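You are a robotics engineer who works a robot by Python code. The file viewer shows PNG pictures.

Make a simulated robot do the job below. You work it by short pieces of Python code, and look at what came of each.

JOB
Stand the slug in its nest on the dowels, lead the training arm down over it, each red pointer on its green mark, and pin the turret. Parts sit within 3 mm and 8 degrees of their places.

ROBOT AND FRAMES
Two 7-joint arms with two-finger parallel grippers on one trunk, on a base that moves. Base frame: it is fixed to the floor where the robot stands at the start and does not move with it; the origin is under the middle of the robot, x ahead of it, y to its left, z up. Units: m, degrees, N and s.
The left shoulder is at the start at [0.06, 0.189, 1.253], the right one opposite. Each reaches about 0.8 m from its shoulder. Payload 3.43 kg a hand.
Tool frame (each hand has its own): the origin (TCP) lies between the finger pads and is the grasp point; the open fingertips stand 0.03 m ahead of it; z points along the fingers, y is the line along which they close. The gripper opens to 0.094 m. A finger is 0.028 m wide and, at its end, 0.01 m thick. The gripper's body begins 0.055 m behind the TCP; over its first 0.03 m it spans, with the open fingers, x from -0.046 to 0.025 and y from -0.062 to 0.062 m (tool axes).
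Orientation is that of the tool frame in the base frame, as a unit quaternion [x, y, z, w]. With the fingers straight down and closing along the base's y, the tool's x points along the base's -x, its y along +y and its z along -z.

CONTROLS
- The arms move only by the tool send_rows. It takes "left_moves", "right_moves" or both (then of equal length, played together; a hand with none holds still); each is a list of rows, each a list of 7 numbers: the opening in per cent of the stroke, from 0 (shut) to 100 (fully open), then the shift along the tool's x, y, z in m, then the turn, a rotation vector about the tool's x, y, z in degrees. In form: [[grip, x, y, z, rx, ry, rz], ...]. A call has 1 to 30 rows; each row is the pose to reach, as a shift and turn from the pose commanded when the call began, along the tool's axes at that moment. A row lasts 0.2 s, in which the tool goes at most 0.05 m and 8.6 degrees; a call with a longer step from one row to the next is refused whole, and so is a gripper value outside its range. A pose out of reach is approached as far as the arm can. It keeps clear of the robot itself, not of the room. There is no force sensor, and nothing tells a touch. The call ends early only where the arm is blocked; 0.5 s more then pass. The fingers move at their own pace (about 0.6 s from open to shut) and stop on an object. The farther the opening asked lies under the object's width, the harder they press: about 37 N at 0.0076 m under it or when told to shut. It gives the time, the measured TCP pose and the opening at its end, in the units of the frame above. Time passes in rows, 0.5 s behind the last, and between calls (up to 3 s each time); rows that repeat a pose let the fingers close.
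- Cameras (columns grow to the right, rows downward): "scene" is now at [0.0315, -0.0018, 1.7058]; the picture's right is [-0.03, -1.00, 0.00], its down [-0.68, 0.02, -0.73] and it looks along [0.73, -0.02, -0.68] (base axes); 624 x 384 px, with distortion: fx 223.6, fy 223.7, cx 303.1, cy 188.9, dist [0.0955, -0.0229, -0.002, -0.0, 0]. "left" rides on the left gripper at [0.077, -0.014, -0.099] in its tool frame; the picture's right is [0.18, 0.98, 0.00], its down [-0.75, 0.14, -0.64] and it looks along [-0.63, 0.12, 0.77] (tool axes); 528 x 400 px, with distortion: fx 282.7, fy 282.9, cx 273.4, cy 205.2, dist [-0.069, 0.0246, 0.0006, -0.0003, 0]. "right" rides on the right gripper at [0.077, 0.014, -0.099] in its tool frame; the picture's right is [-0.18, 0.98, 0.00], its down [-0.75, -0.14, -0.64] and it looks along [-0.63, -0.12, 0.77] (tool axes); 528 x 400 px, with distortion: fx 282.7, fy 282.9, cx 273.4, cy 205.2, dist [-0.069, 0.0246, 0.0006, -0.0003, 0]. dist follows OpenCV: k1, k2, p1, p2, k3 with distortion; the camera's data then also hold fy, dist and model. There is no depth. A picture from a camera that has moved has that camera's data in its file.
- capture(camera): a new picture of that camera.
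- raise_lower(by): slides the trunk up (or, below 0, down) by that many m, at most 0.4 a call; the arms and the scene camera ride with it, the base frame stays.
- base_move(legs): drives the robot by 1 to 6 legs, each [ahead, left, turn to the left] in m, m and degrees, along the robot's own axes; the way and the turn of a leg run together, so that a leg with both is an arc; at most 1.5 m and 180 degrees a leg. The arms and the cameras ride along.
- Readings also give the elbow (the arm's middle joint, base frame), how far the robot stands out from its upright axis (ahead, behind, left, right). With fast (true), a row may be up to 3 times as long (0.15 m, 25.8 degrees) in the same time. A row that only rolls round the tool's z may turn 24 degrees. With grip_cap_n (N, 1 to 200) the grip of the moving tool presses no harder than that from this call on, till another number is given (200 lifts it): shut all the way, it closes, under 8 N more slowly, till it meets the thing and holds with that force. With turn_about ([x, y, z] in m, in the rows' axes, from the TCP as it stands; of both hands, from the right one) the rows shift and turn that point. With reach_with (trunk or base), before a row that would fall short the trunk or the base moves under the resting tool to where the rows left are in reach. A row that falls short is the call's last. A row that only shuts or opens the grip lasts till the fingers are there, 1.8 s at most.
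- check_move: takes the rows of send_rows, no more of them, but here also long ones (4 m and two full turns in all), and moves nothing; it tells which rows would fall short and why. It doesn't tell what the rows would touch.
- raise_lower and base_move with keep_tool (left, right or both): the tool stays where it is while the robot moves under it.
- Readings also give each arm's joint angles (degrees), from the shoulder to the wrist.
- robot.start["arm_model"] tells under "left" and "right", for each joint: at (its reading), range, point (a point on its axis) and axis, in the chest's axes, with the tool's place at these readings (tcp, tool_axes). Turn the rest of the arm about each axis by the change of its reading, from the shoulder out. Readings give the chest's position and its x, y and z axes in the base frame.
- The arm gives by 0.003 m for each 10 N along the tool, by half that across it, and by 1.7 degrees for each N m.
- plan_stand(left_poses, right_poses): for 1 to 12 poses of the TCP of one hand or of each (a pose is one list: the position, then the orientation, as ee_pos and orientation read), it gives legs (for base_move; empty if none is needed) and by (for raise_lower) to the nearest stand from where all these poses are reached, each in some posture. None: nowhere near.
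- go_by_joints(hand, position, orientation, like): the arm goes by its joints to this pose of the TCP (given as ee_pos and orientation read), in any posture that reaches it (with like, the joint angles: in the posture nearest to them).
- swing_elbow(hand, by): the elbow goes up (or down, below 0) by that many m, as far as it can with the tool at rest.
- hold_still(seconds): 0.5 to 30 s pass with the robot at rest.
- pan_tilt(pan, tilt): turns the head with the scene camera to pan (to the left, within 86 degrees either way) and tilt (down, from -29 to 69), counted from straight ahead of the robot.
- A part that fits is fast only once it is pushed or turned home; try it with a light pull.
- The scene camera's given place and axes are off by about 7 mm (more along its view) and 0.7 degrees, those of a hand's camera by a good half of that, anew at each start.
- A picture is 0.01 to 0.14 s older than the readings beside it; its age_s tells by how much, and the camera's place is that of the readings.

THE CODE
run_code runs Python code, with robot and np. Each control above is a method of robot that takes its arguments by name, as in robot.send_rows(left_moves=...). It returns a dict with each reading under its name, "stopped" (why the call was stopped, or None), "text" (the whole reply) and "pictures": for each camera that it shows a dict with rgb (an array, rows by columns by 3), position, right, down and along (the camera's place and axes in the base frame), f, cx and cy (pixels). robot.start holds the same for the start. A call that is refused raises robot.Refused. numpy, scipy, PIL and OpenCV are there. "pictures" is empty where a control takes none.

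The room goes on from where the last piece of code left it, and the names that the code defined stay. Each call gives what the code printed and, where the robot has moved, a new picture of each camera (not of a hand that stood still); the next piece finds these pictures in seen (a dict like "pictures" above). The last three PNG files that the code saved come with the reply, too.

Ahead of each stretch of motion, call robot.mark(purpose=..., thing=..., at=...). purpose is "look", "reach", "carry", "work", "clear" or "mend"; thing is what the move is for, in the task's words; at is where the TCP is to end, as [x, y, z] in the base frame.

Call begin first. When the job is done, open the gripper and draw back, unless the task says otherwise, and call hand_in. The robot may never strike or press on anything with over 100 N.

Request:
begin()

```text
The code runs in /workdir/runs/start0.
time_s: 0.0
left_ee_pos: [0.5216, 0.2807, 1.0554]
left_orientation: [0.0, 1.0, 0.0, -0.001]
left_gripper_width: 0.0941
left_joint angles: [11.2, 45.9, 5.3, 85.9, 0.0, 42.8, -11.2]
left_elbow: [0.3163, 0.2376, 1.4341]
right_ee_pos: [0.3133, -0.16, 1.1508]
right_orientation: [-0.001, 1.0, 0.0, -0.001]
right_gripper_width: 0.094
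right_joint angles: [-6.5, -1.9, 15.6, 130.9, 0.0, 35.3, 6.5]
right_elbow: [0.127, -0.1826, 1.5582]
trunk travel left (down, up): [-0.825, 0.165]
robot x, y, heading: [-0.0011, 0.0042, -0.1]
stands out: [0.57, 0.23, 0.343, 0.261]
chest position: [0.0022, -0.0004, 1.2527]
chest axes: [[1.0, 0.0, -0.0015], [0.0, 1.0, -0.0003], [0.0015, 0.0003, 1.0]]
head pan, tilt: [-1.5, 43.0]
at 0 s; pictures: scene, right, left
```

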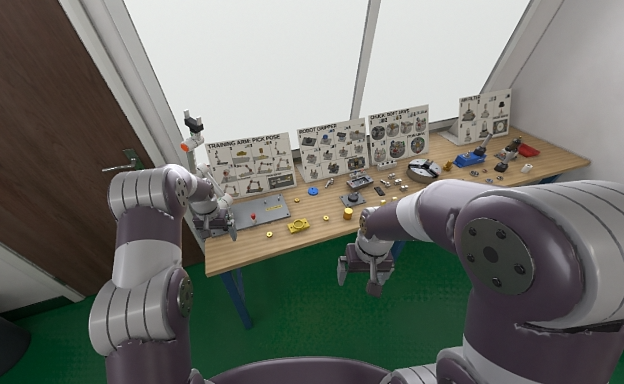

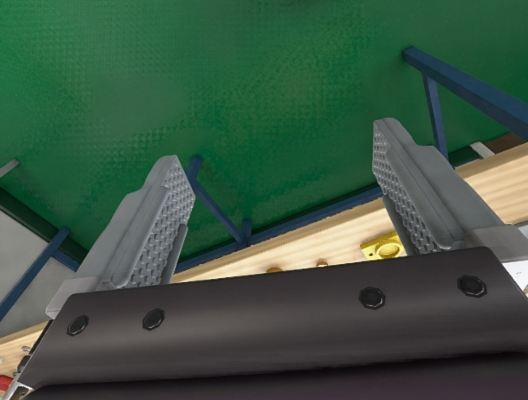

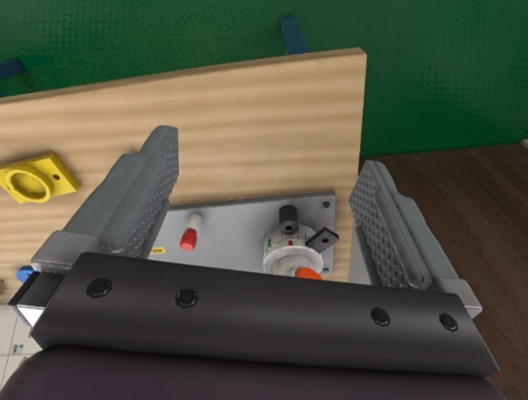

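```python
from PIL import Image
import cv2, os
print(robot.start.keys())
for k,v in robot.start['pictures'].items():
    print(k,{a:(b if a!='rgb' else b.shape) for a,b in v.items()})
print(robot.start['arm_model'])
def crop(p,box,s=4,name='c.png'):
    im=p['rgb'] if isinstance(p,dict) else p
    x0,y0,x1,y1=box
    c=cv2.resize(np.ascontiguousarray(im[y0:y1,x0:x1]),None,fx=s,fy=s,interpolation=cv2.INTER_CUBIC)
    Image.fromarray(c).save(name)
crop(robot.start['pictures']['scene'],(160,95,400,275),5,'a.png')
crop(robot.start['pictures']['left'],(130,160,370,320),4,'b.png')
print(os.getcwd(), os.listdir('.'))
```

```text
dict_keys(['stopped', 'text', 'time_s', 'left_ee_pos', 'left_orientation', 'left_gripper_width', 'left_joint angles', 'left_elbow', 'right_ee_pos', 'right_orientation', 'right_gripper_width', 'right_joint angles', 'right_elbow', 'trunk travel left (down, up)', 'robot x, y, heading', 'stands out', 'chest position', 'chest axes', 'head pan, tilt', 'pictures', 'arm_model'])
scene {'position': array([ 0.0315, -0.0018,  1.7058]), 'right': array([-2.670e-02, -9.996e-01,  4.000e-04]), 'down': array([-0.6823,  0.0179, -0.7309]), 'along': array([ 0.7306, -0.0198, -0.6825]), 'f': 223.6, 'cx': 303.1, 'cy': 188.9, 'fy': 223.7, 'dist': array([ 0.0955, -0.0229, -0.002 , -0.    ,  0.    ]), 'model': 'radial', 'age_s': 0.044, 'rgb': (384, 624, 3)}
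right {'position': array([ 0.2341, -0.1463,  1.2519]), 'right': array([ 0.1839,  0.9829, -0.0011]), 'down': array([ 0.7547, -0.1404,  0.6409]), 'along': array([ 0.6298, -0.1187, -0.7676]), 'f': 282.7, 'cx': 273.4, 'cy': 205.2, 'fy': 282.9, 'dist': array([-0.069 ,  0.0246,  0.0006, -0.0003,  0.    ]), 'model': 'radial', 'age_s': 0.041, 'rgb': (400, 528, 3)}
left {'position': array([0.4448, 0.2658, 1.1544]), 'right': array([-0.1841,  0.9829,  0.0018]), 'down': array([0.755 , 0.1403, 0.6405]), 'along': array([ 0.6293,  0.1193, -0.768 ]), 'f': 282.7, 'cx': 273.4, 'cy': 205.2, 'fy': 282.9, 'dist': array([-0.069 ,  0.0246,  0.0006, -0.0003,  0.    ]), 'model': 'radial', 'age_s': 0.021, 'rgb': (400, 528, 3)}
{'left': {'at': [11.22, 45.94, 5.32, 85.86, 0.0, 42.85, -11.22], 'range': [[-129.0, 129.0], [-18.0, 155.0], [-26.0, 95.0], [2.0, 147.0], [-164.0, 164.0], [-115.0, 55.0], [-172.0, 172.0]], 'point': [[0.0582, 0.1884, -0.0994], [0.0581, 0.1884, 0.0006], [0.1698, 0.2106, 0.1111], [0.3124, 0.2389, 0.1837], [0.3952, 0.2553, 0.144], [0.5182, 0.2797, 0.0094], [0.5183, 0.2797, -0.0606]], 'axis': [[-0.0015, -0.0003, 1.0], [-0.1946, 0.9809, 0.0], [-0.1946, 0.9809, 0.0], [-0.1946, 0.9809, 0.0], [-0.6686, -0.1327, 0.7317], [-0.1946, 0.9809, 0.0], [-0.0021, -0.0005, 1.0]], 'slides': [False, False, False, False, False, False, False], 'tcp': [0.5186, 0.2798, -0.1956], 'tool_axes': [[-1.0, 0.0001, -0.0021], [0.0001, 1.0, 0.0005], [0.0021, 0.0005, -1.0]]}, 'right': {'at': [-6.54, -1.87, 15.63, 130.87, -0.01, 35.35, 6.54], 'range': [[-129.0, 129.0], [-18.0, 155.0], [-26.0, 95.0], [2.0, 147.0], [-164.0, 164.0], [-115.0, 55.0], [-172.0, 172.0]], 'point': [[0.0582, -0.1892, -0.0996], [0.0581, -0.1893, 0.0004], [0.0527, -0.1899, 0.1591], [0.1234, -0.1818, 0.3052], [0.2014, -0.1729, 0.2548], [0.3074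, -0.1607, 0.105], [0.3075, -0.1607, 0.035]], 'axis': [[0.0015, 0.0003, -1.0], [-0.1138, 0.9935, 0.0002], [-0.1138, 0.9935, 0.0002], [-0.1138, 0.9935, 0.0002], [0.5763, 0.0662, -0.8145], [-0.114, 0.9935, 0.0], [0.002, 0.0003, -1.0]], 'slides': [False, False, False, False, False, False, False], 'tcp': [0.3078, -0.1607, -0.1], 'tool_axes': [[-1.0, -0.0001, -0.002], [-0.0001, 1.0, 0.0003], [0.002, 0.0003, -1.0]]}}
/workdir/runs/start0 ['now.json', '.link', '.new', 'a.png', '.mark', '.shown', 'printed.txt', 'pics', 'b.png']
at 0 s; pictures: a.png, b.png
```

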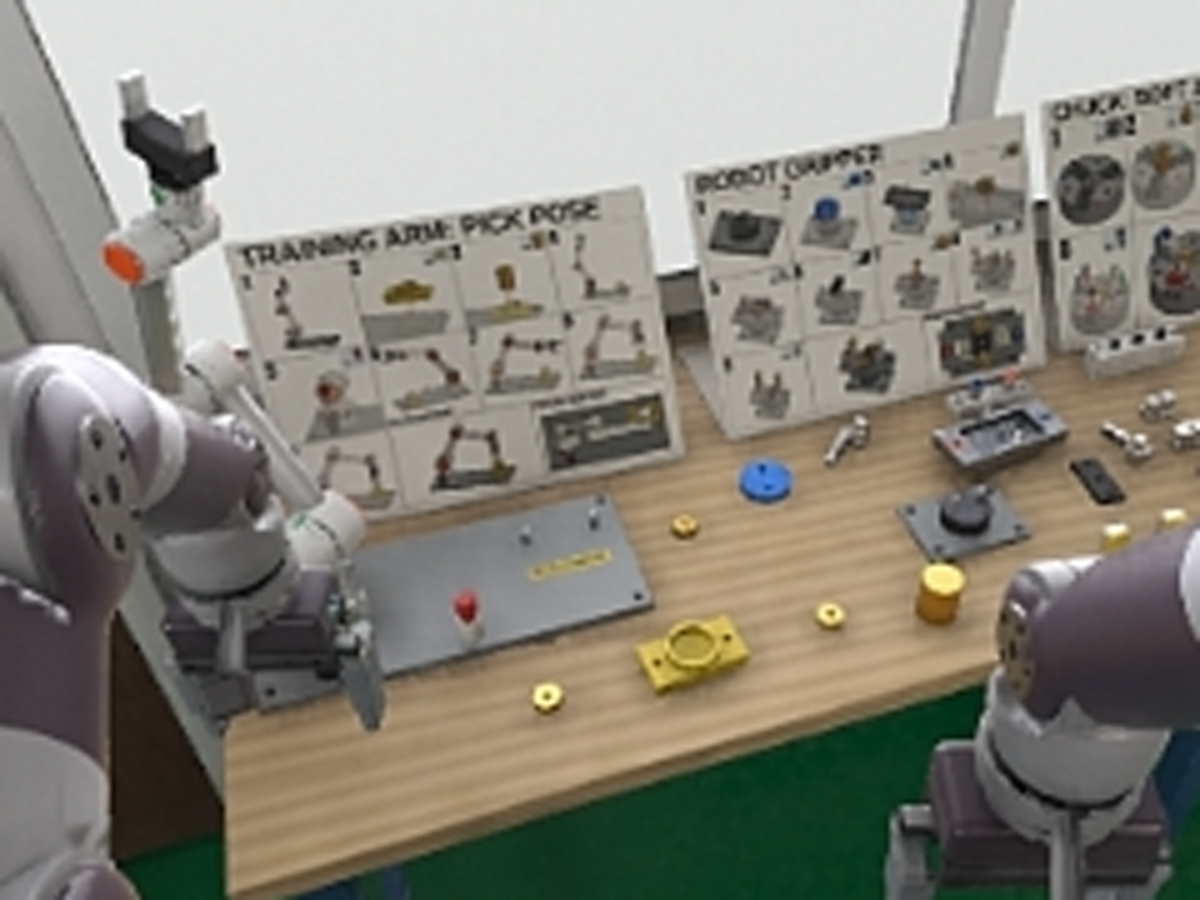

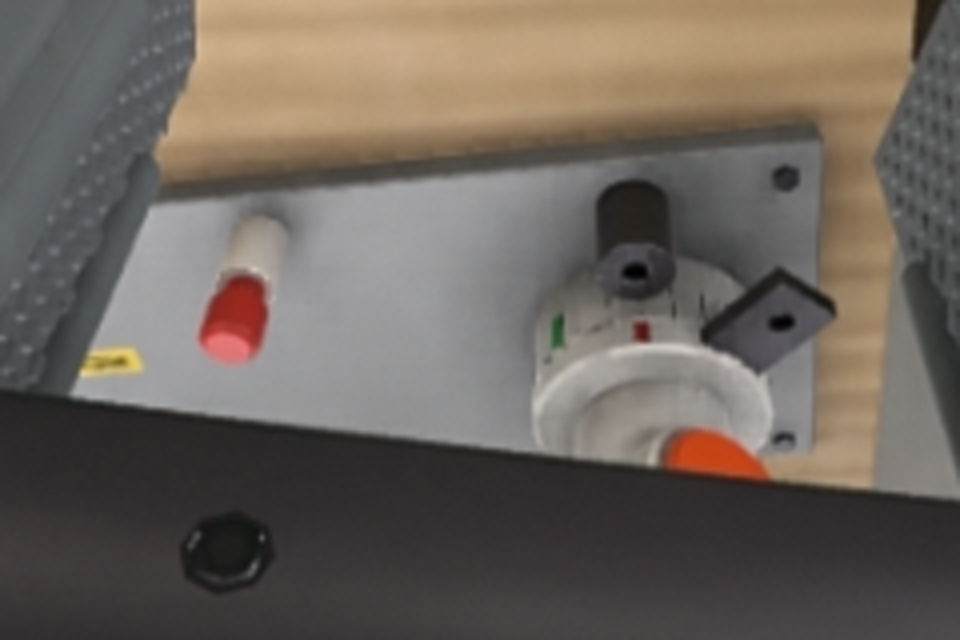

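```python
from scipy.spatial.transform import Rotation as Rot
np.set_printoptions(precision=4,suppress=True)
def K(p): return np.array([[p['f'],0,p['cx']],[0,p.get('fy',p['f']),p['cy']],[0,0,1.]])
def Rc(p): return np.array([p['right'],p['down'],p['along']]).T
def ray(p,uv):
    n=cv2.undistortPointsIter(np.array([[uv]],float),K(p),np.array(p['dist'],float),None,None,(3,100,1e-9))[0,0]
    d=Rc(p)@np.array([n[0],n[1],1.]); return np.array(p['position']),d/np.linalg.norm(d)
def proj(p,X):
    X=np.atleast_2d(np.array(X,float)); c=(X-p['position'])@Rc(p)
    return cv2.projectPoints(c,np.zeros(3),np.zeros(3),K(p),np.array(p['dist'],float))[0][:,0]
def onz(p,uv,z):
    o,d=ray(p,uv); return o+d*(z-o[2])/d[2]
def tri(*obs):
    A=np.zeros((3,3));b=np.zeros(3);R=[]
    for p,uv in obs:
        o,d=ray(p,uv);M=np.eye(3)-np.outer(d,d);A+=M;b+=M@o;R.append((o,M))
    X=np.linalg.solve(A,b); return X,np.array([np.linalg.norm(M@(X-o)) for o,M in R])
S0=robot.start['pictures']['scene'];L0=robot.start['pictures']['left'];R0=robot.start['pictures']['right']
print('pin',tri((S0,(253.2,214.5)),(L0,(188,246))))
print('table corner',tri((S0,(206,274)),(L0,(366,54))))
print('plate screw',tri((S0,(160+270/5,95+690/5)),(L0,(130+786/4,160+178/4))))
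print('nest',tri((S0,(160+692/5,95+643/5)),(L0,(28,184))))
crop(L0,(0,120,130,300),5,'a.png')
crop(R0,(240,210,430,300),5,'b.png')
crop(S0,(195,125,305,205),10,'c.png')
```

```text
pin (array([0.7113, 0.2098, 0.9221]), array([0.0048, 0.0048]))
table corner (array([0.4922, 0.383 , 0.8066]), array([0.0013, 0.0013]))
plate screw (array([0.567 , 0.3284, 0.988 ]), array([0.0051, 0.0051]))
nest (array([0.6895, 0.0027, 0.8756]), array([0.0043, 0.0043]))
at 0 s; pictures: a.png, b.png, c.png
```

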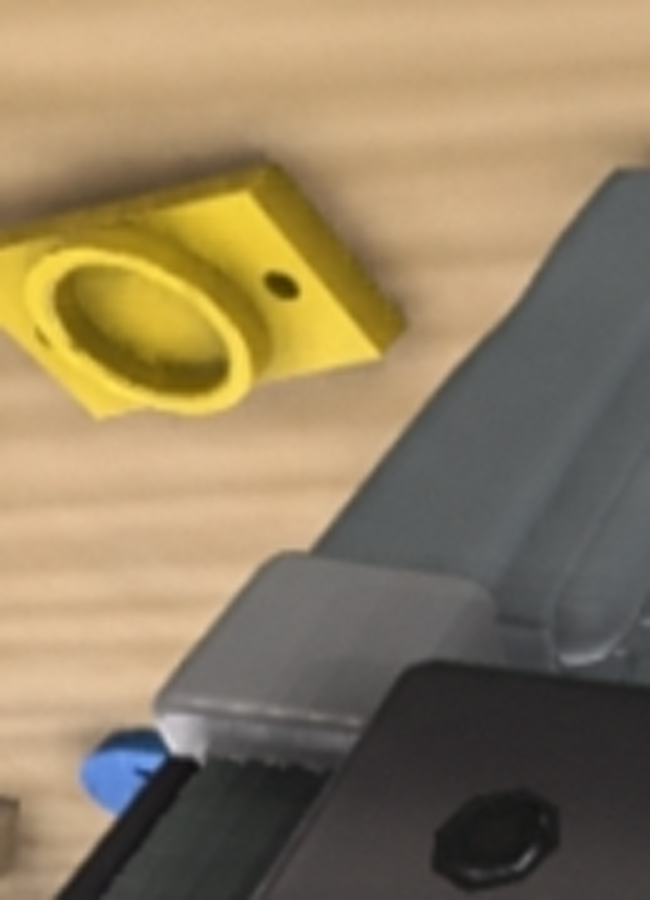

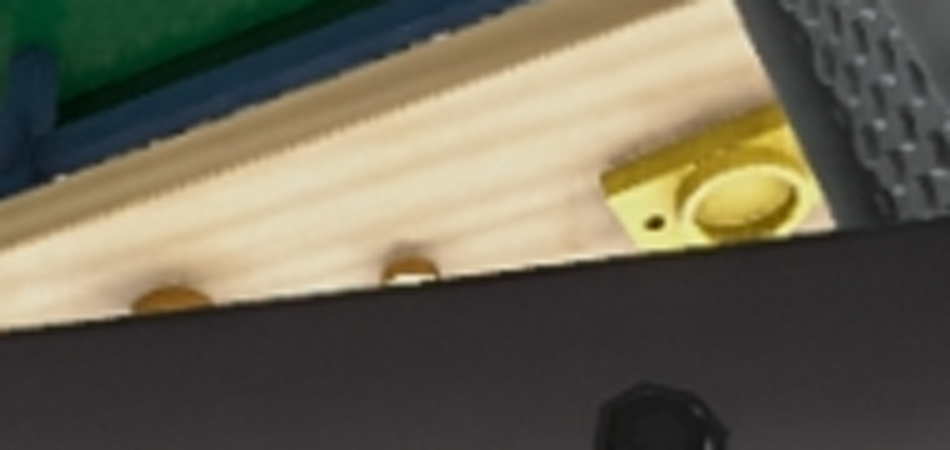

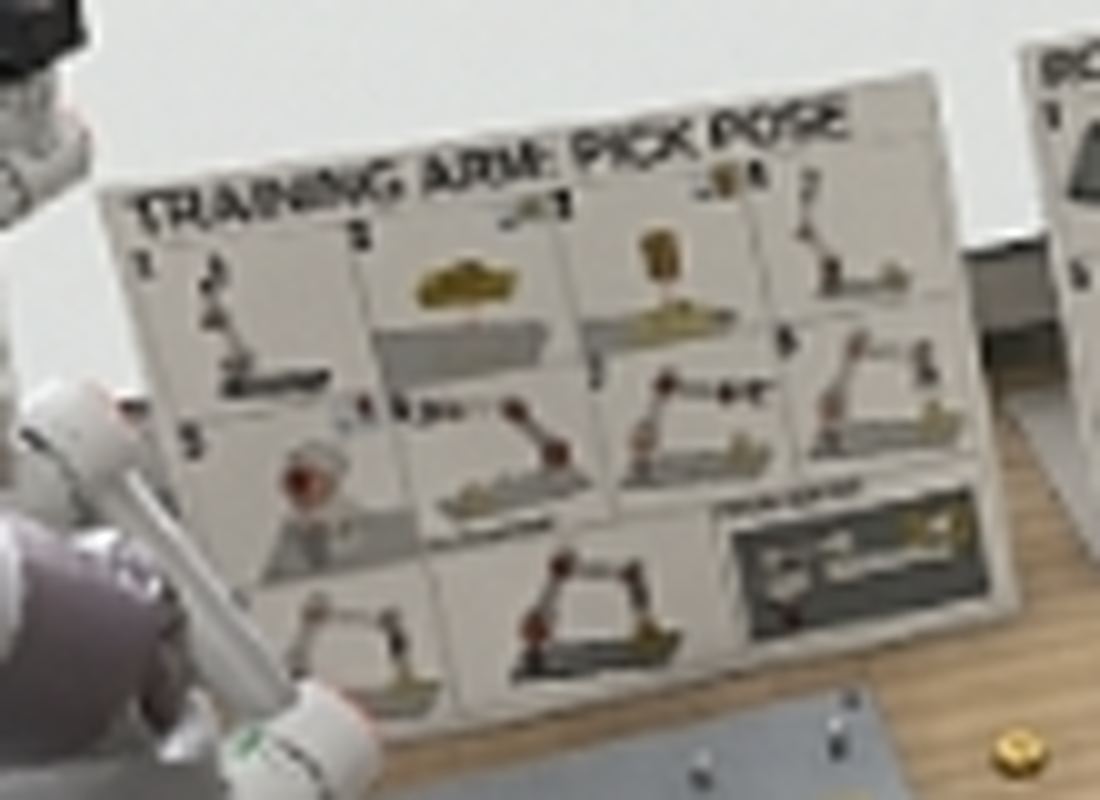

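```python
print('nest',tri((S0,(160+692/5,95+643/5)),(L0,(28,185)),(R0,(389,250))))
print('nest LR',tri((L0,(28,185)),(R0,(389,250))))
for z in (0.83,0.85,0.87):
    print(z)
    for n,uv in dict(corner=(206,274),edge=(350,230),nest=(298.6,225.5),slug=(348,217),dow1=(265.2,203),dow2=(278.6,200),plate_fr=(290.5,216),plate_br=(282,194.5),plate_fl=(212,237),pinbase=(254.5,223),cardbr=(296.5,186),w1=(269.4,234.6),w2=(326,218.4),w3=(297,200.4)).items():
        print('  ',n,onz(S0,uv,z))
    for n,uv in dict(corner=(366,54),edge=(0,102),plate_fl=(335,195),pinbase=(195,219),post=(288,212)).items():
        print('  L',n,onz(L0,uv,z))
```

```text
nest (array([0.6907, 0.0026, 0.8787]), array([0.0071, 0.003 , 0.0047]))
nest LR (array([0.6952, 0.0025, 0.8793]), array([0.0013, 0.0013]))
0.83
   corner [0.4801 0.3743 0.83  ]
   edge [ 0.6759 -0.2431  0.83  ]
   nest [0.7083 0.0017 0.83  ]
   slug [ 0.7557 -0.2478  0.83  ]
   dow1 [0.8636 0.1789 0.83  ]
   dow2 [0.884  0.1085 0.83  ]
   plate_fr [0.7693 0.0421 0.83  ]
   plate_br [0.9263 0.0918 0.83  ]
   plate_fl [0.6558 0.4    0.83  ]
   pinbase [0.7301 0.2177 0.83  ]
   cardbr [0.9947 0.0105 0.83  ]
   w1 [0.6593 0.1391 0.83  ]
   w2 [ 0.7491 -0.1363  0.83  ]
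   w3 [0.8783 0.0084 0.83  ]
  L corner [0.4892 0.3739 0.83  ]
  L edge [ 0.613  -0.0318  0.83  ]
  L plate_fl [0.6752 0.4008 0.83  ]
  L pinbase [0.7606 0.2008 0.83  ]
  L post [0.7198 0.3406 0.83  ]
0.85
   corner [0.4698 0.3658 0.85  ]
   edge [ 0.6612 -0.2376  0.85  ]
   nest [0.6928 0.0016 0.85  ]
   slug [ 0.7391 -0.2421  0.85  ]
   dow1 [0.8446 0.1747 0.85  ]
   dow2 [0.8646 0.1059 0.85  ]
   plate_fr [0.7525 0.0411 0.85  ]
   plate_br [0.9059 0.0897 0.85  ]
   plate_fl [0.6415 0.3908 0.85  ]
   pinbase [0.7141 0.2127 0.85  ]
   cardbr [0.9727 0.0102 0.85  ]
   w1 [0.645  0.1359 0.85  ]
   w2 [ 0.7327 -0.1332  0.85  ]
   w3 [0.859  0.0082 0.85  ]
  L corner [0.4865 0.3672 0.85  ]
  L edge [ 0.6026 -0.0134  0.85  ]
  L plate_fl [0.661  0.3925 0.85  ]
  L pinbase [0.7411 0.2048 0.85  ]
  L post [0.7029 0.336  0.85  ]
0.87
   corner [0.4596 0.3572 0.87  ]
   edge [ 0.6465 -0.2321  0.87  ]
   nest [0.6774 0.0015 0.87  ]
   slug [ 0.7226 -0.2365  0.87  ]
   dow1 [0.8256 0.1706 0.87  ]
   dow2 [0.8451 0.1034 0.87  ]
   plate_fr [0.7356 0.0401 0.87  ]
   plate_br [0.8854 0.0875 0.87  ]
   plate_fl [0.6272 0.3816 0.87  ]
   pinbase [0.6982 0.2077 0.87  ]
   cardbr [0.9507 0.01   0.87  ]
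   w1 [0.6306 0.1327 0.87  ]
   w2 [ 0.7163 -0.1302  0.87  ]
   w3 [0.8396 0.0079 0.87  ]
  L corner [0.4838 0.3606 0.87  ]
  L edge [0.5923 0.0049 0.87  ]
  L plate_fl [0.6468 0.3842 0.87  ]
  L pinbase [0.7217 0.2088 0.87  ]
  L post [0.6859 0.3314 0.87  ]
at 0 s; pictures: none, as the robot has not moved
```

```python
th=np.radians(16.5);U=np.array([np.cos(th),np.sin(th),0]);V=np.array([-np.sin(th),np.cos(th),0]);Z=np.array([0,0,1.])
def uv_(X): return np.array([X@U,X@V,X[2]])
def B(u,v,z): return u*U+v*V+z*Z
print('S leg',uv_(onz(S0,(249,328),0)))
print('R leg1',uv_(onz(R0,(408,52),0)),'R leg2',uv_(onz(R0,(196,160),0)),'R leg3',uv_(onz(R0,(64,231),0)))
print('L leg',uv_(onz(L0,(288,17),0)))
print('edge R',uv_(onz(R0,(0,342),.85)),uv_(onz(R0,(300,228),.85)),uv_(onz(R0,(528,150),.85)))
print('edge L',uv_(onz(L0,(0,103),.85)),uv_(onz(L0,(366,54),.85)))
print('edge S',uv_(onz(S0,(206,274),.85)),uv_(onz(S0,(350,230),.85)),uv_(onz(S0,(590,162),.85)))
def Rdown(yaw,tilt=0):
    # fingers down, tool -x toward heading yaw; tilt>0 leans fingers forward
    return Rot.from_euler('z',yaw,degrees=True)*Rot.from_euler('y',-tilt,degrees=True)*Rot.from_quat([0,1,0,0])
def pose(p,R): return list(map(float,p))+list(map(float,R.as_quat()))
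rp=[pose(B(.664,-.196,.87),Rdown(16.5)),pose(B(.854,-.108,.88),Rdown(16.5)),pose(B(.854,-.108,.98),Rdown(16.5)),pose(B(.639,-.442,.88),Rdown(16.5))]
lp=[pose(B(.758,-.01,.92),Rdown(16.5)),pose(B(.76,.12,.95),Rdown(16.5,30))]
print(robot.plan_stand(left_poses=lp,right_poses=rp))
Image.fromarray(cv2.resize(S0['rgb'],None,fx=2.5,fy=2.5,interpolation=cv2.INTER_CUBIC)).save('a.png')
```

```text
S leg [0.6013 0.1765 0.    ]
R leg1 [0.6402 0.1715 0.    ] R leg2 [ 0.6641 -0.8998  0.    ] R leg3 [ 0.6895 -1.9895  0.    ]
L leg [0.6166 0.17   0.    ]
edge R [ 0.5963 -1.4549  0.85  ] [ 0.558  -0.3398  0.85  ] [0.5667 0.069  0.85  ]
edge L [ 0.575  -0.1849  0.85  ] [0.5708 0.2139 0.85  ]
edge S [0.5543 0.2173 0.85  ] [ 0.5665 -0.4156  0.85  ] [ 0.5976 -1.9534  0.85  ]
{'stopped': None, 'text': 'legs: [[0.3, 0.15, 0.0], [0.0, 0.0, 15.0]]\nby: -0.1', 'legs': [[0.3, 0.15, 0.0], [0.0, 0.0, 15.0]], 'by': -0.1, 'pictures': {}}
at 0 s; pictures: scene, a.png
```

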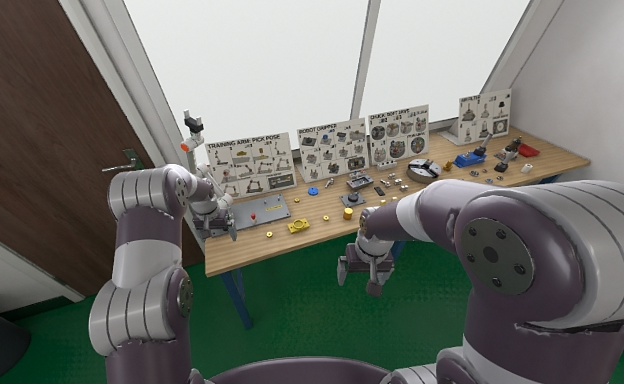

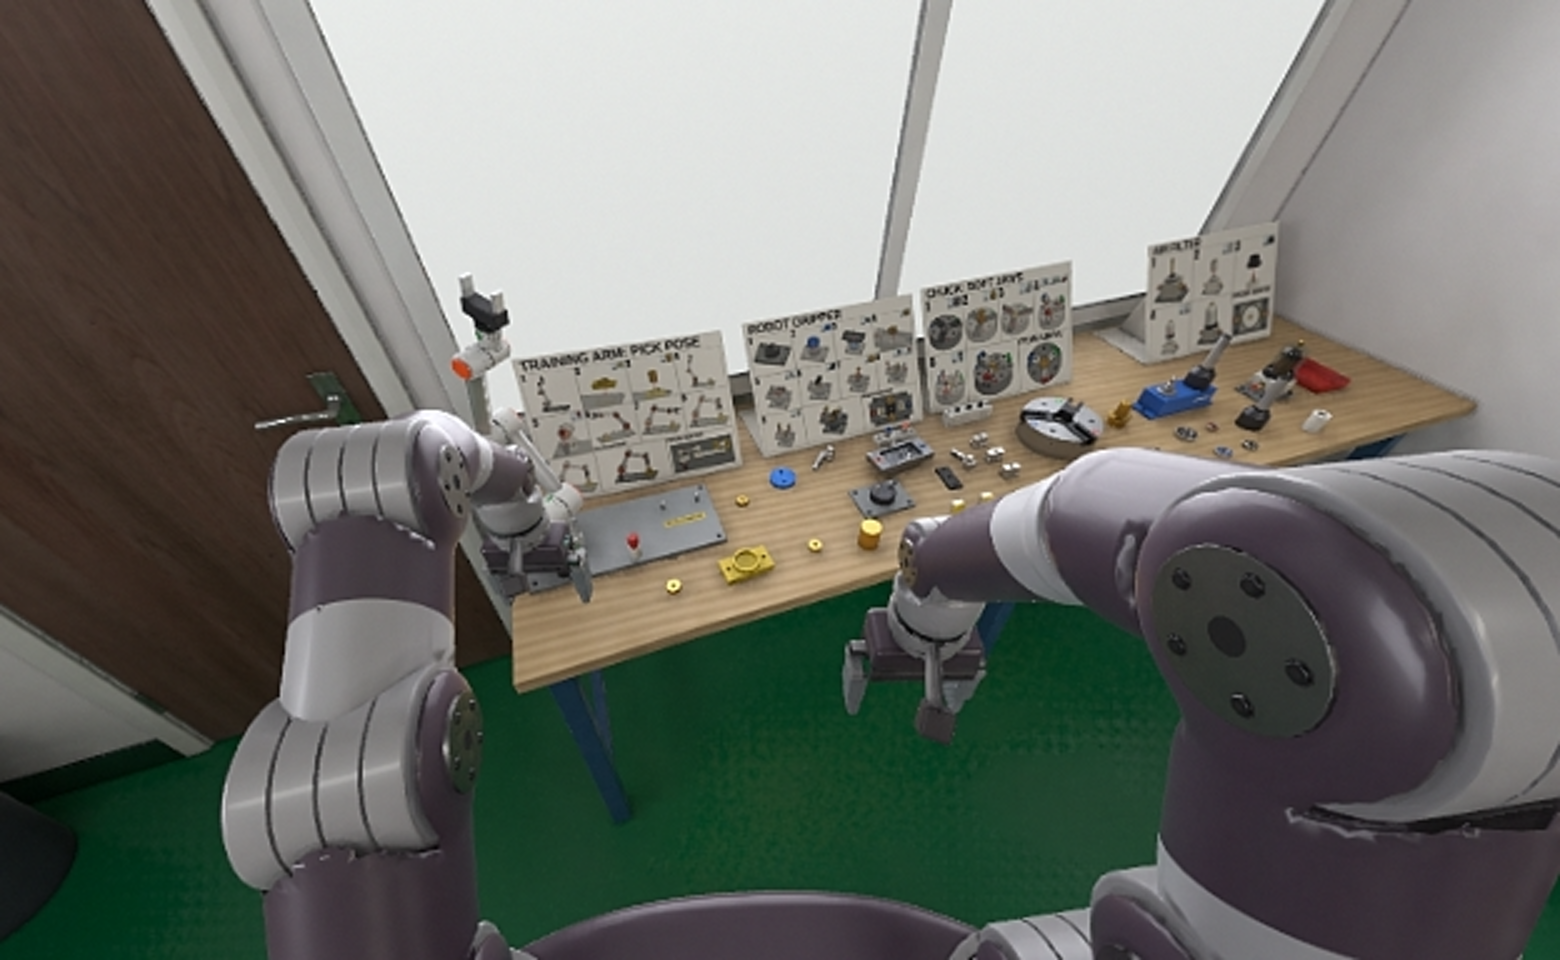

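```python
robot.mark(purpose="reach",thing="nest",at=[float(x) for x in B(.613,-.24,1.15)])
r=robot.base_move(legs=[[0.309,-0.041,16.5]],keep_tool="left")
print(r['text'])
```

```text
time_s: 6.9
left_ee_pos: [0.5183, 0.2824, 1.0554]
left_orientation: [-0.002, 1.0, 0.002, 0.001]
left_gripper_width: 0.0941
left_joint angles: [4.1, 9.7, 23.8, 137.4, -1.2, 8.8, -19.5]
left_elbow: [0.4476, 0.2515, 1.52]
right_ee_pos: [0.6543, -0.059, 1.1516]
right_orientation: [-0.146, 0.989, 0.0, -0.001]
right_gripper_width: 0.094
right_joint angles: [-6.5, -1.7, 15.6, 130.7, 0.0, 35.5, 6.5]
right_elbow: [0.4818, -0.1339, 1.556]
trunk travel left (down, up): [-0.825, 0.165]
robot x, y, heading: [0.31, 0.0031, 17.1]
stands out: [0.357, 0.243, 0.269, 0.261]
chest position: [0.3103, 0.0045, 1.2529]
chest axes: [[0.9575, 0.2884, -0.0004], [-0.2884, 0.9575, 0.0], [0.0004, 0.0001, 1.0]]
head pan, tilt: [-1.5, 43.0]
at 7 s; pictures: scene, right
```

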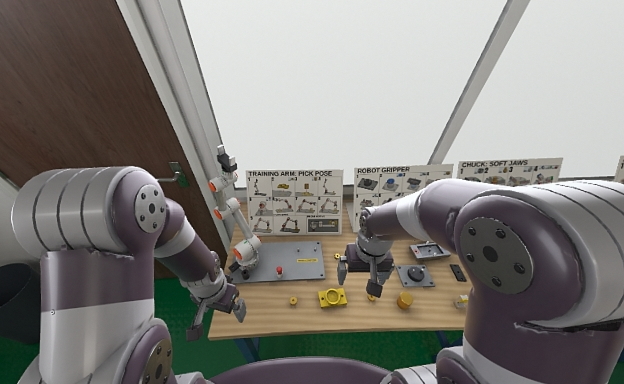

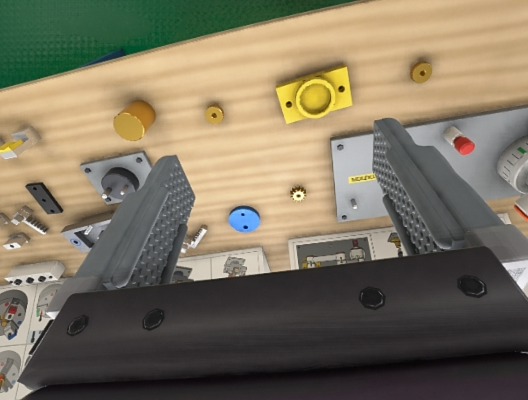

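```python
S1=seen['scene'];R1=seen['right']
L1=robot.capture(camera='left')['pictures']['left']
crop(S1,(195,135,360,320),6,'a.png')
crop(S1,(240,165,350,240),10,'b.png')
crop(R1,(100,50,528,270),3,'c.png')
```

```text
at 7 s; pictures: a.png, b.png, c.png
```

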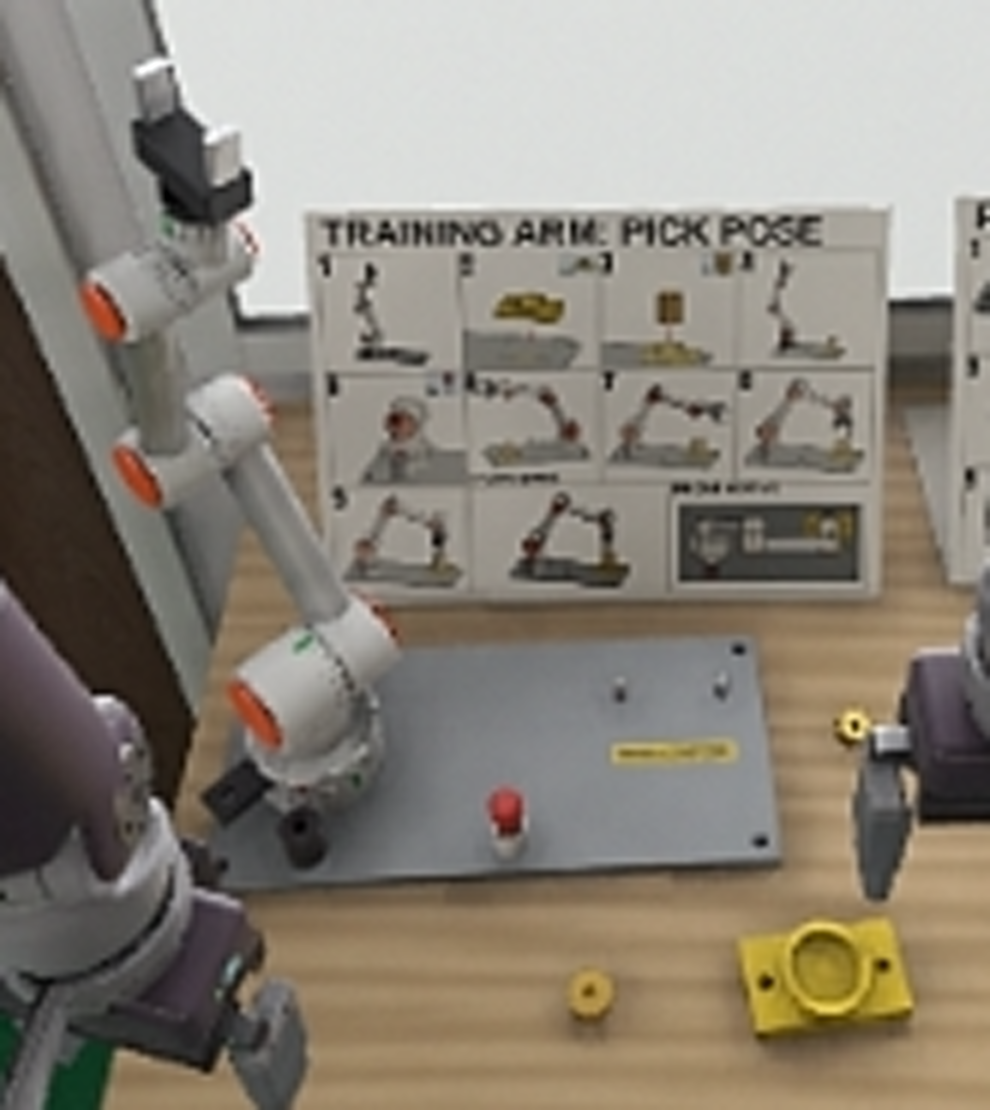

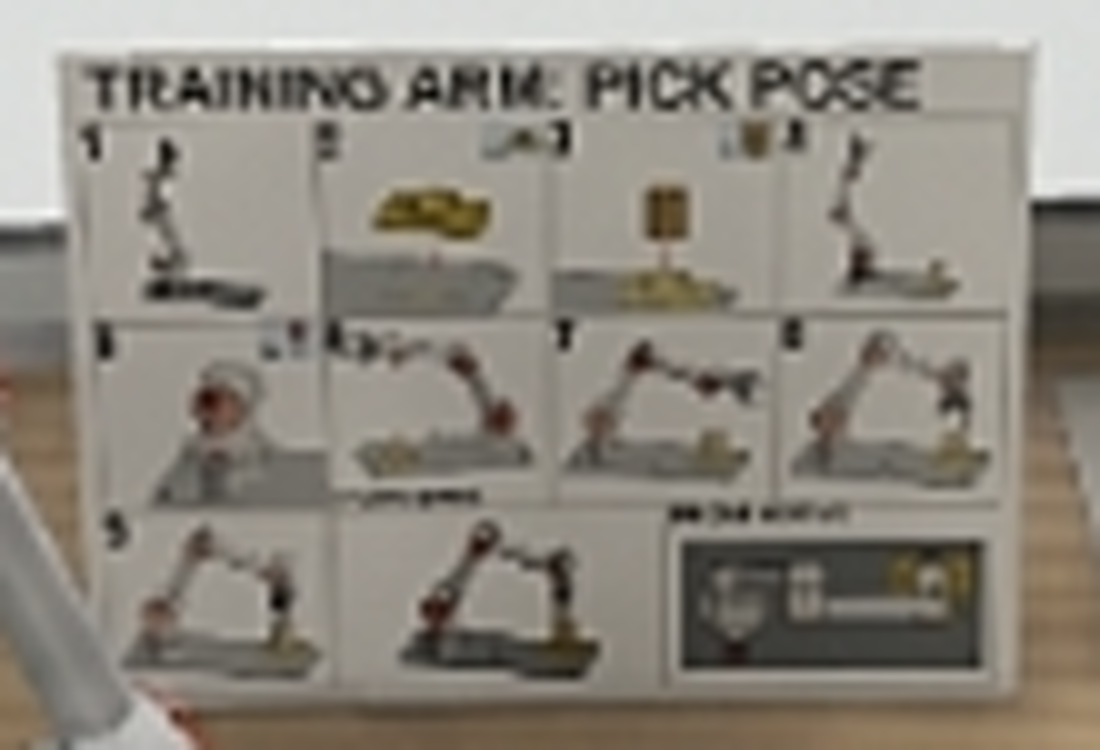

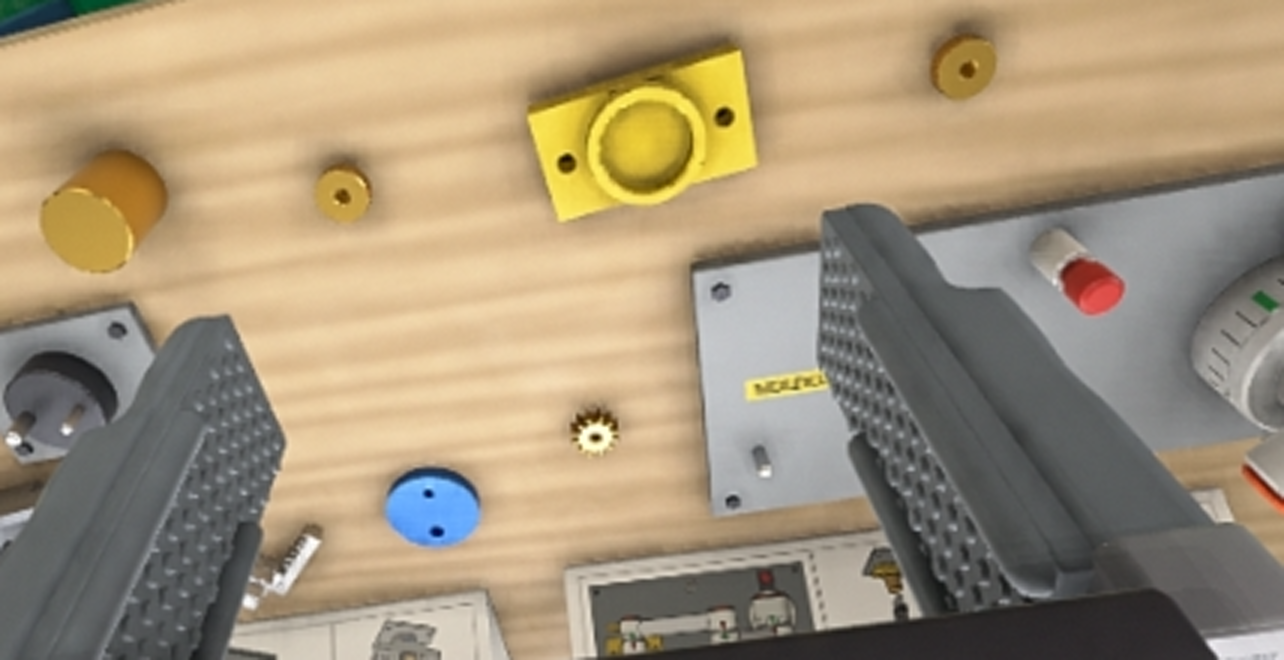

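```python
def camrel(p,pos,q):
    R=Rot.from_quat(q).as_matrix()
    return R.T@(p['position']-np.array(pos)), Rot.from_matrix(R.T@Rc(p)).as_rotvec(degrees=True)
print(camrel(R0,robot.start['right_ee_pos'],robot.start['right_orientation']))
print(camrel(R1,r['right_ee_pos'],r['right_orientation']))
print(camrel(L0,robot.start['left_ee_pos'],robot.start['left_orientation']))
print(camrel(L1,r['left_ee_pos'],r['left_orientation']))
print(r['right_ee_pos'],r['right_orientation'],type(r['right_ee_pos']))
print(os.listdir('pics'))
s1=lambda x,y:(195+(x+.5)/6-.5,135+(y+.5)/6-.5)
s0=lambda x,y:(160+(x+.5)/5-.5,95+(y+.5)/5-.5)
r1=lambda x,y:(100+(x+.5)/3-.5,50+(y+.5)/3-.5)
def T(n,*o):
    X,e=tri(*o);print(n,uv_(X),e*1000);return X
T('holeL',(S1,s1(766,982)),(R1,r1(724,117)),(L0,(282/5,120+285/5)))
T('holeR',(S1,s1(883,965)),(R1,r1(567,163)),(R0,(371,254.4)))
T('pin top',(S1,s1(506,800)),(R1,r1(1098,290)),(L0,(188,246)))
T('dowR top',(S1,s1(724,678)),(R1,r1(764,470)))
T('screw br',(S1,s1(739,649)),(R1,r1(733,502)))
T('screw fr',(S1,s1(760,841)),(R1,r1(721,292)))
T('card tl',(S1,s1(306,211)),(S0,s0(224,245)))
T('card tr',(S1,s1(891,208)),(S0,s0(641,186)))
T('card br',(S1,s1(880,598)),(S0,s0(685,455)),(R1,r1(566,570)))
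T('slug top',(S0,s0(942,580)),(R1,r1(88,230)),(S1,(406,297.5)))
T('wrist cap',(S1,s1(104,310)),(S0,s0(122,263)))
T('finger far',(S1,s1(150,65)),(S0,s0(130,76)))
T('finger near',(S1,s1(222,135)),(S0,s0(193,112)))
T('tab hole',(S1,s1(238,790)),(L0,(130+781/4,160+321/4)))
T('post hole',(S1,s1(299,826)),(L0,(130+634/4,160+271/4)))
Image.fromarray(cv2.resize(L1['rgb'],None,fx=2,fy=2,interpolation=cv2.INTER_CUBIC)).save('a.png')
```

```text
(array([ 0.0794,  0.0139, -0.1009]), array([-28.9319, -34.9914,  96.1188]))
(array([ 0.0788,  0.0156, -0.0997]), array([-28.92  , -34.9141,  96.0327]))
(array([ 0.077 , -0.0149, -0.0988]), array([-33.299 , -27.5303,  75.9612]))
(array([ 0.0763, -0.0145, -0.099 ]), array([-33.3092, -27.6234,  75.9328]))
[0.6543, -0.059, 1.1516] [-0.146, 0.989, 0.0, -0.001] <class 'list'>
['001_scene.png', '001_right.png', '005_right.png', '000_scene.png', '000_left.json', '003_right.png', '001_right.json', '000_left.png', '003_left.json', '006_left.json', '005_right.json', '000_scene.json', '005_scene.png', '006_left.png', '005_scene.json', '003_scene.json', '003_scene.png', '000_right.png', '001_left.png', '001_left.json', '005_left.json', '005_left.png', '003_right.json', '003_left.png', '001_scene.json', '000_right.json']
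holeL [ 0.6612 -0.1604  0.8682] [6.258  2.6773 3.5974]
holeR [ 0.6635 -0.231   0.8801] [5.0228 4.4497 0.7289]
pin top [ 0.7487 -0.0041  0.9182] [3.8479 1.4712 3.0156]
dowR top [ 0.8409 -0.1488  0.9013] [3.7225 3.7225]
screw br [ 0.8725 -0.1629  0.8889] [4.7672 4.7672]
screw fr [ 0.7406 -0.1653  0.877 ] [5.1222 5.1222]
card tl [1.1089 0.1493 1.0982] [1.3454 1.3454]
card tr [ 1.0984 -0.2745  1.1016] [2.2953 2.2953]
card br [ 0.9258 -0.2681  0.8696] [2.8171 7.2114 7.9658]
slug top [ 0.6502 -0.4462  0.8894] [5.3055 5.7613 2.8665]
wrist cap [0.8387 0.1784 1.2471] [1.1232 1.1232]
finger far [0.8785 0.1352 1.3631] [0.2835 0.2835]
finger near [0.844  0.0995 1.3486] [1.0648 1.0648]
tab hole [0.7572 0.1635 0.9191] [2.3922 2.3922]
post hole [0.7337 0.1215 0.9168] [1.6074 1.6074]
at 7 s; pictures: a.png
```

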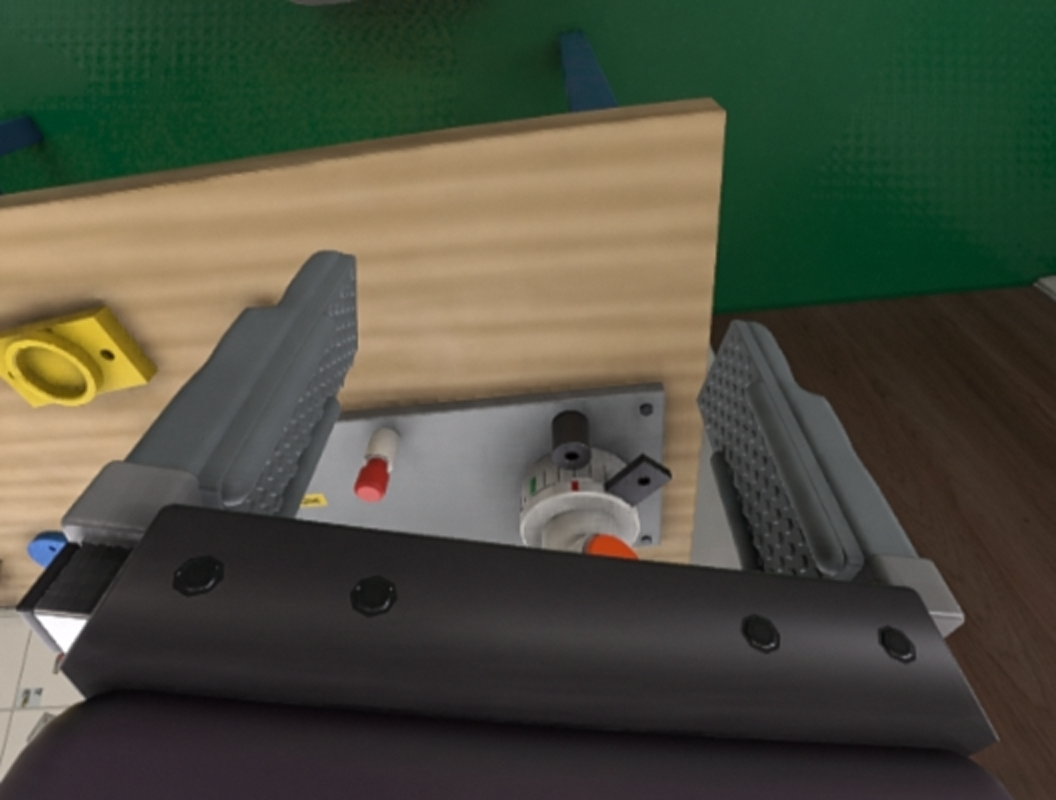

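```python
from scipy.spatial.transform import Slerp
CMD={'left':[np.array(r['left_ee_pos']),Rot.from_quat(r['left_orientation']),100.],
     'right':[np.array(r['right_ee_pos']),Rot.from_quat(r['right_orientation']),100.]}
LOG=[]   # (tag, hand, cmd pos, cmd rot, reading pos, reading quat, picture)
PIC={}
def RB(yaw,tilt=0): return Rdown(16.5+yaw,tilt)
def rows_from(hand,poses):
    p0,R0_,g0=CMD[hand];out=[]
    for p,R,g in poses:
        out.append([float(g)]+[float(x) for x in R0_.inv().apply(p-p0)]+[float(x) for x in (R0_.inv()*R).as_rotvec(degrees=True)])
    return out
def path(hand,wps,v=0.035,w=7.0,smooth=0.0,ease=True):
    # wps: list of (pos,Rot,grip); returns poses, evenly timed with eased ends and rounded corners
    P=[CMD[hand]]+[list(x) for x in wps]
    T=[0]
    for a,b in zip(P[:-1],P[1:]):
        T.append(T[-1]+max(np.linalg.norm(b[0]-a[0])/v,np.degrees((a[1].inv()*b[1]).magnitude())/w,1e-3))
    T=np.array(T);tot=T[-1]
    acc=min(1.5,tot) if ease else 0
    n=max(1,int(np.ceil(tot+acc)))
    def s_of(t):
        if acc==0: return tot*t/n
        t=t*(tot+acc)/n
        if t<acc: return t*t/(2*acc)
        if t>tot: return tot-(tot+acc-t)**2/(2*acc)
        return t-acc/2
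    sl=Slerp(T,Rot.concatenate([x[1] for x in P]))
    pos=lambda s:np.array([np.interp(s,T,[x[0][k] for x in P]) for k in range(3)])
    out=[]
    for i in range(1,n+1):
        s=min(max(s_of(i),0),tot);h=min(smooth,s,tot-s)
        p=np.mean([pos(s+h*q) for q in np.linspace(-1,1,7)],0)
        out.append((p,sl(s),float(np.interp(s,T,[x[2] for x in P]))))
    return out
def send(hand,poses,tag=None,**kw):
    global last
    for i in range(0,len(poses),30):
        ch=poses[i:i+30]
        last=robot.send_rows(**{hand+'_moves':rows_from(hand,ch)},**kw)
        CMD[hand]=[np.array(ch[-1][0]),ch[-1][1],ch[-1][2]]
        if last['stopped']: print('STOPPED',last['stopped'],last['text']);break
    report(hand,tag);return last
def report(hand,tag=None):
    p=np.array(last[hand+'_ee_pos']);R=Rot.from_quat(last[hand+'_orientation'])
    print(tag,hand,'t',last['time_s'],'uvz',uv_(p),'err mm',np.round(1000*uv_(p-CMD[hand][0]),1),'rot err',np.round(uv_((R*CMD[hand][1].inv()).as_rotvec(degrees=True)),2),'w',last[hand+'_gripper_width'],'q',last[hand+'_joint angles'])
    if tag:
        pics=last['pictures']
        pc=pics[hand] if hand in pics else robot.capture(camera=hand)['pictures'][hand]
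        pc['hand']=hand;pc['ee']=(p,R);pc['cmd']=(CMD[hand][0].copy(),CMD[hand][1]);PIC[tag]=pc
        if 'scene' in pics: PIC[tag+'s']=pics['scene']
def chk(hand,poses):
    print(robot.check_move(**{hand+'_moves':rows_from(hand,poses)})['text'])
def up(p,s=2,name='a.png',rot=0):
    im=np.rot90(p['rgb'],rot); Image.fromarray(cv2.resize(np.ascontiguousarray(im),None,fx=s,fy=s,interpolation=cv2.INTER_CUBIC)).save(name)
for n,q in dict(hL=r1(724,117),hR=r1(567,163),ring=r1(647,145)).items(): print(n,uv_(onz(R1,q,.867)))
for n,q in dict(hL=s1(766,982),hR=s1(883,965),dL=s1(620,695),dR=s1(721,692)).items(): print(n,uv_(onz(S1,q,.867)))
chk('right',[(B(.64,-.22,1.06),RB(50),100),(B(.662,-.196,.97),RB(97),100),(B(.662,-.196,.885),RB(97),100),(B(.862,-.115,.95),RB(90),100),(B(.862,-.115,.89),RB(90),100),(B(.65,-.446,.89),RB(45),100)])
```

```text
hL [ 0.6644 -0.16    0.867 ]
hR [ 0.673  -0.2319  0.867 ]
ring [ 0.6711 -0.195   0.867 ]
hL [ 0.6549 -0.1609  0.867 ]
hR [ 0.6635 -0.2317  0.867 ]
dL [ 0.847 -0.075  0.867]
dR [ 0.8479 -0.1463  0.867 ]
every row is in reach
at 7 s; pictures: scene
```

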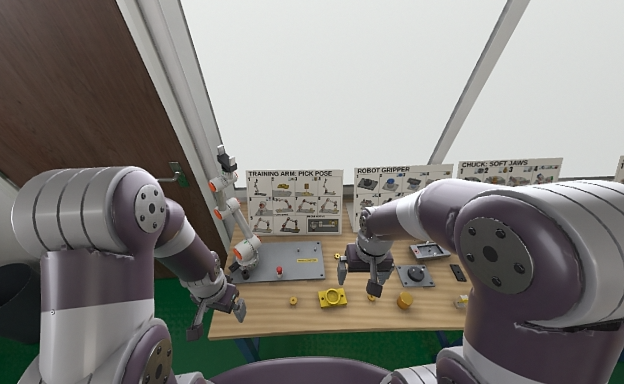

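```python
PIC.update(S0=S0,S1=S1,L0=L0,L1=L1,R0=R0,R1=R1)
for k,h,rr in (('L0','left',robot.start),('R0','right',robot.start),('L1','left',r),('R1','right',r)):
    PIC[k]['hand']=h;PIC[k]['ee']=(np.array(rr[h+'_ee_pos']),Rot.from_quat(rr[h+'_orientation']))
robot.mark(purpose="reach",thing="nest",at=[float(x) for x in B(.666,-.196,.885)])
send('right',path('right',[(B(.645,-.22,1.05),RB(52),100)]),'R2')
send('right',path('right',[(B(.666,-.196,.955),RB(96.8),100)]),'R3')
up(PIC['R2'],2,'a.png');up(PIC['R3'],2,'b.png')
```

```text
R2 right t 9.7 uvz [ 0.6431 -0.2189  1.051 ] err mm [-1.9  1.1  1. ] rot err [-0.18 -0.18 -0.1 ] w 0.094 q [-10.1, 15.7, 25.0, 121.7, -0.5, 17.4, -41.1]
R3 right t 11.8 uvz [ 0.6649 -0.1971  0.956 ] err mm [-1.1 -1.1  1. ] rot err [-0.1  -0.24 -0.04] w 0.094 q [-13.7, 33.2, 30.2, 109.4, -1.8, 7.1, -80.9]
at 12 s; pictures: scene, right, a.png, b.png
```

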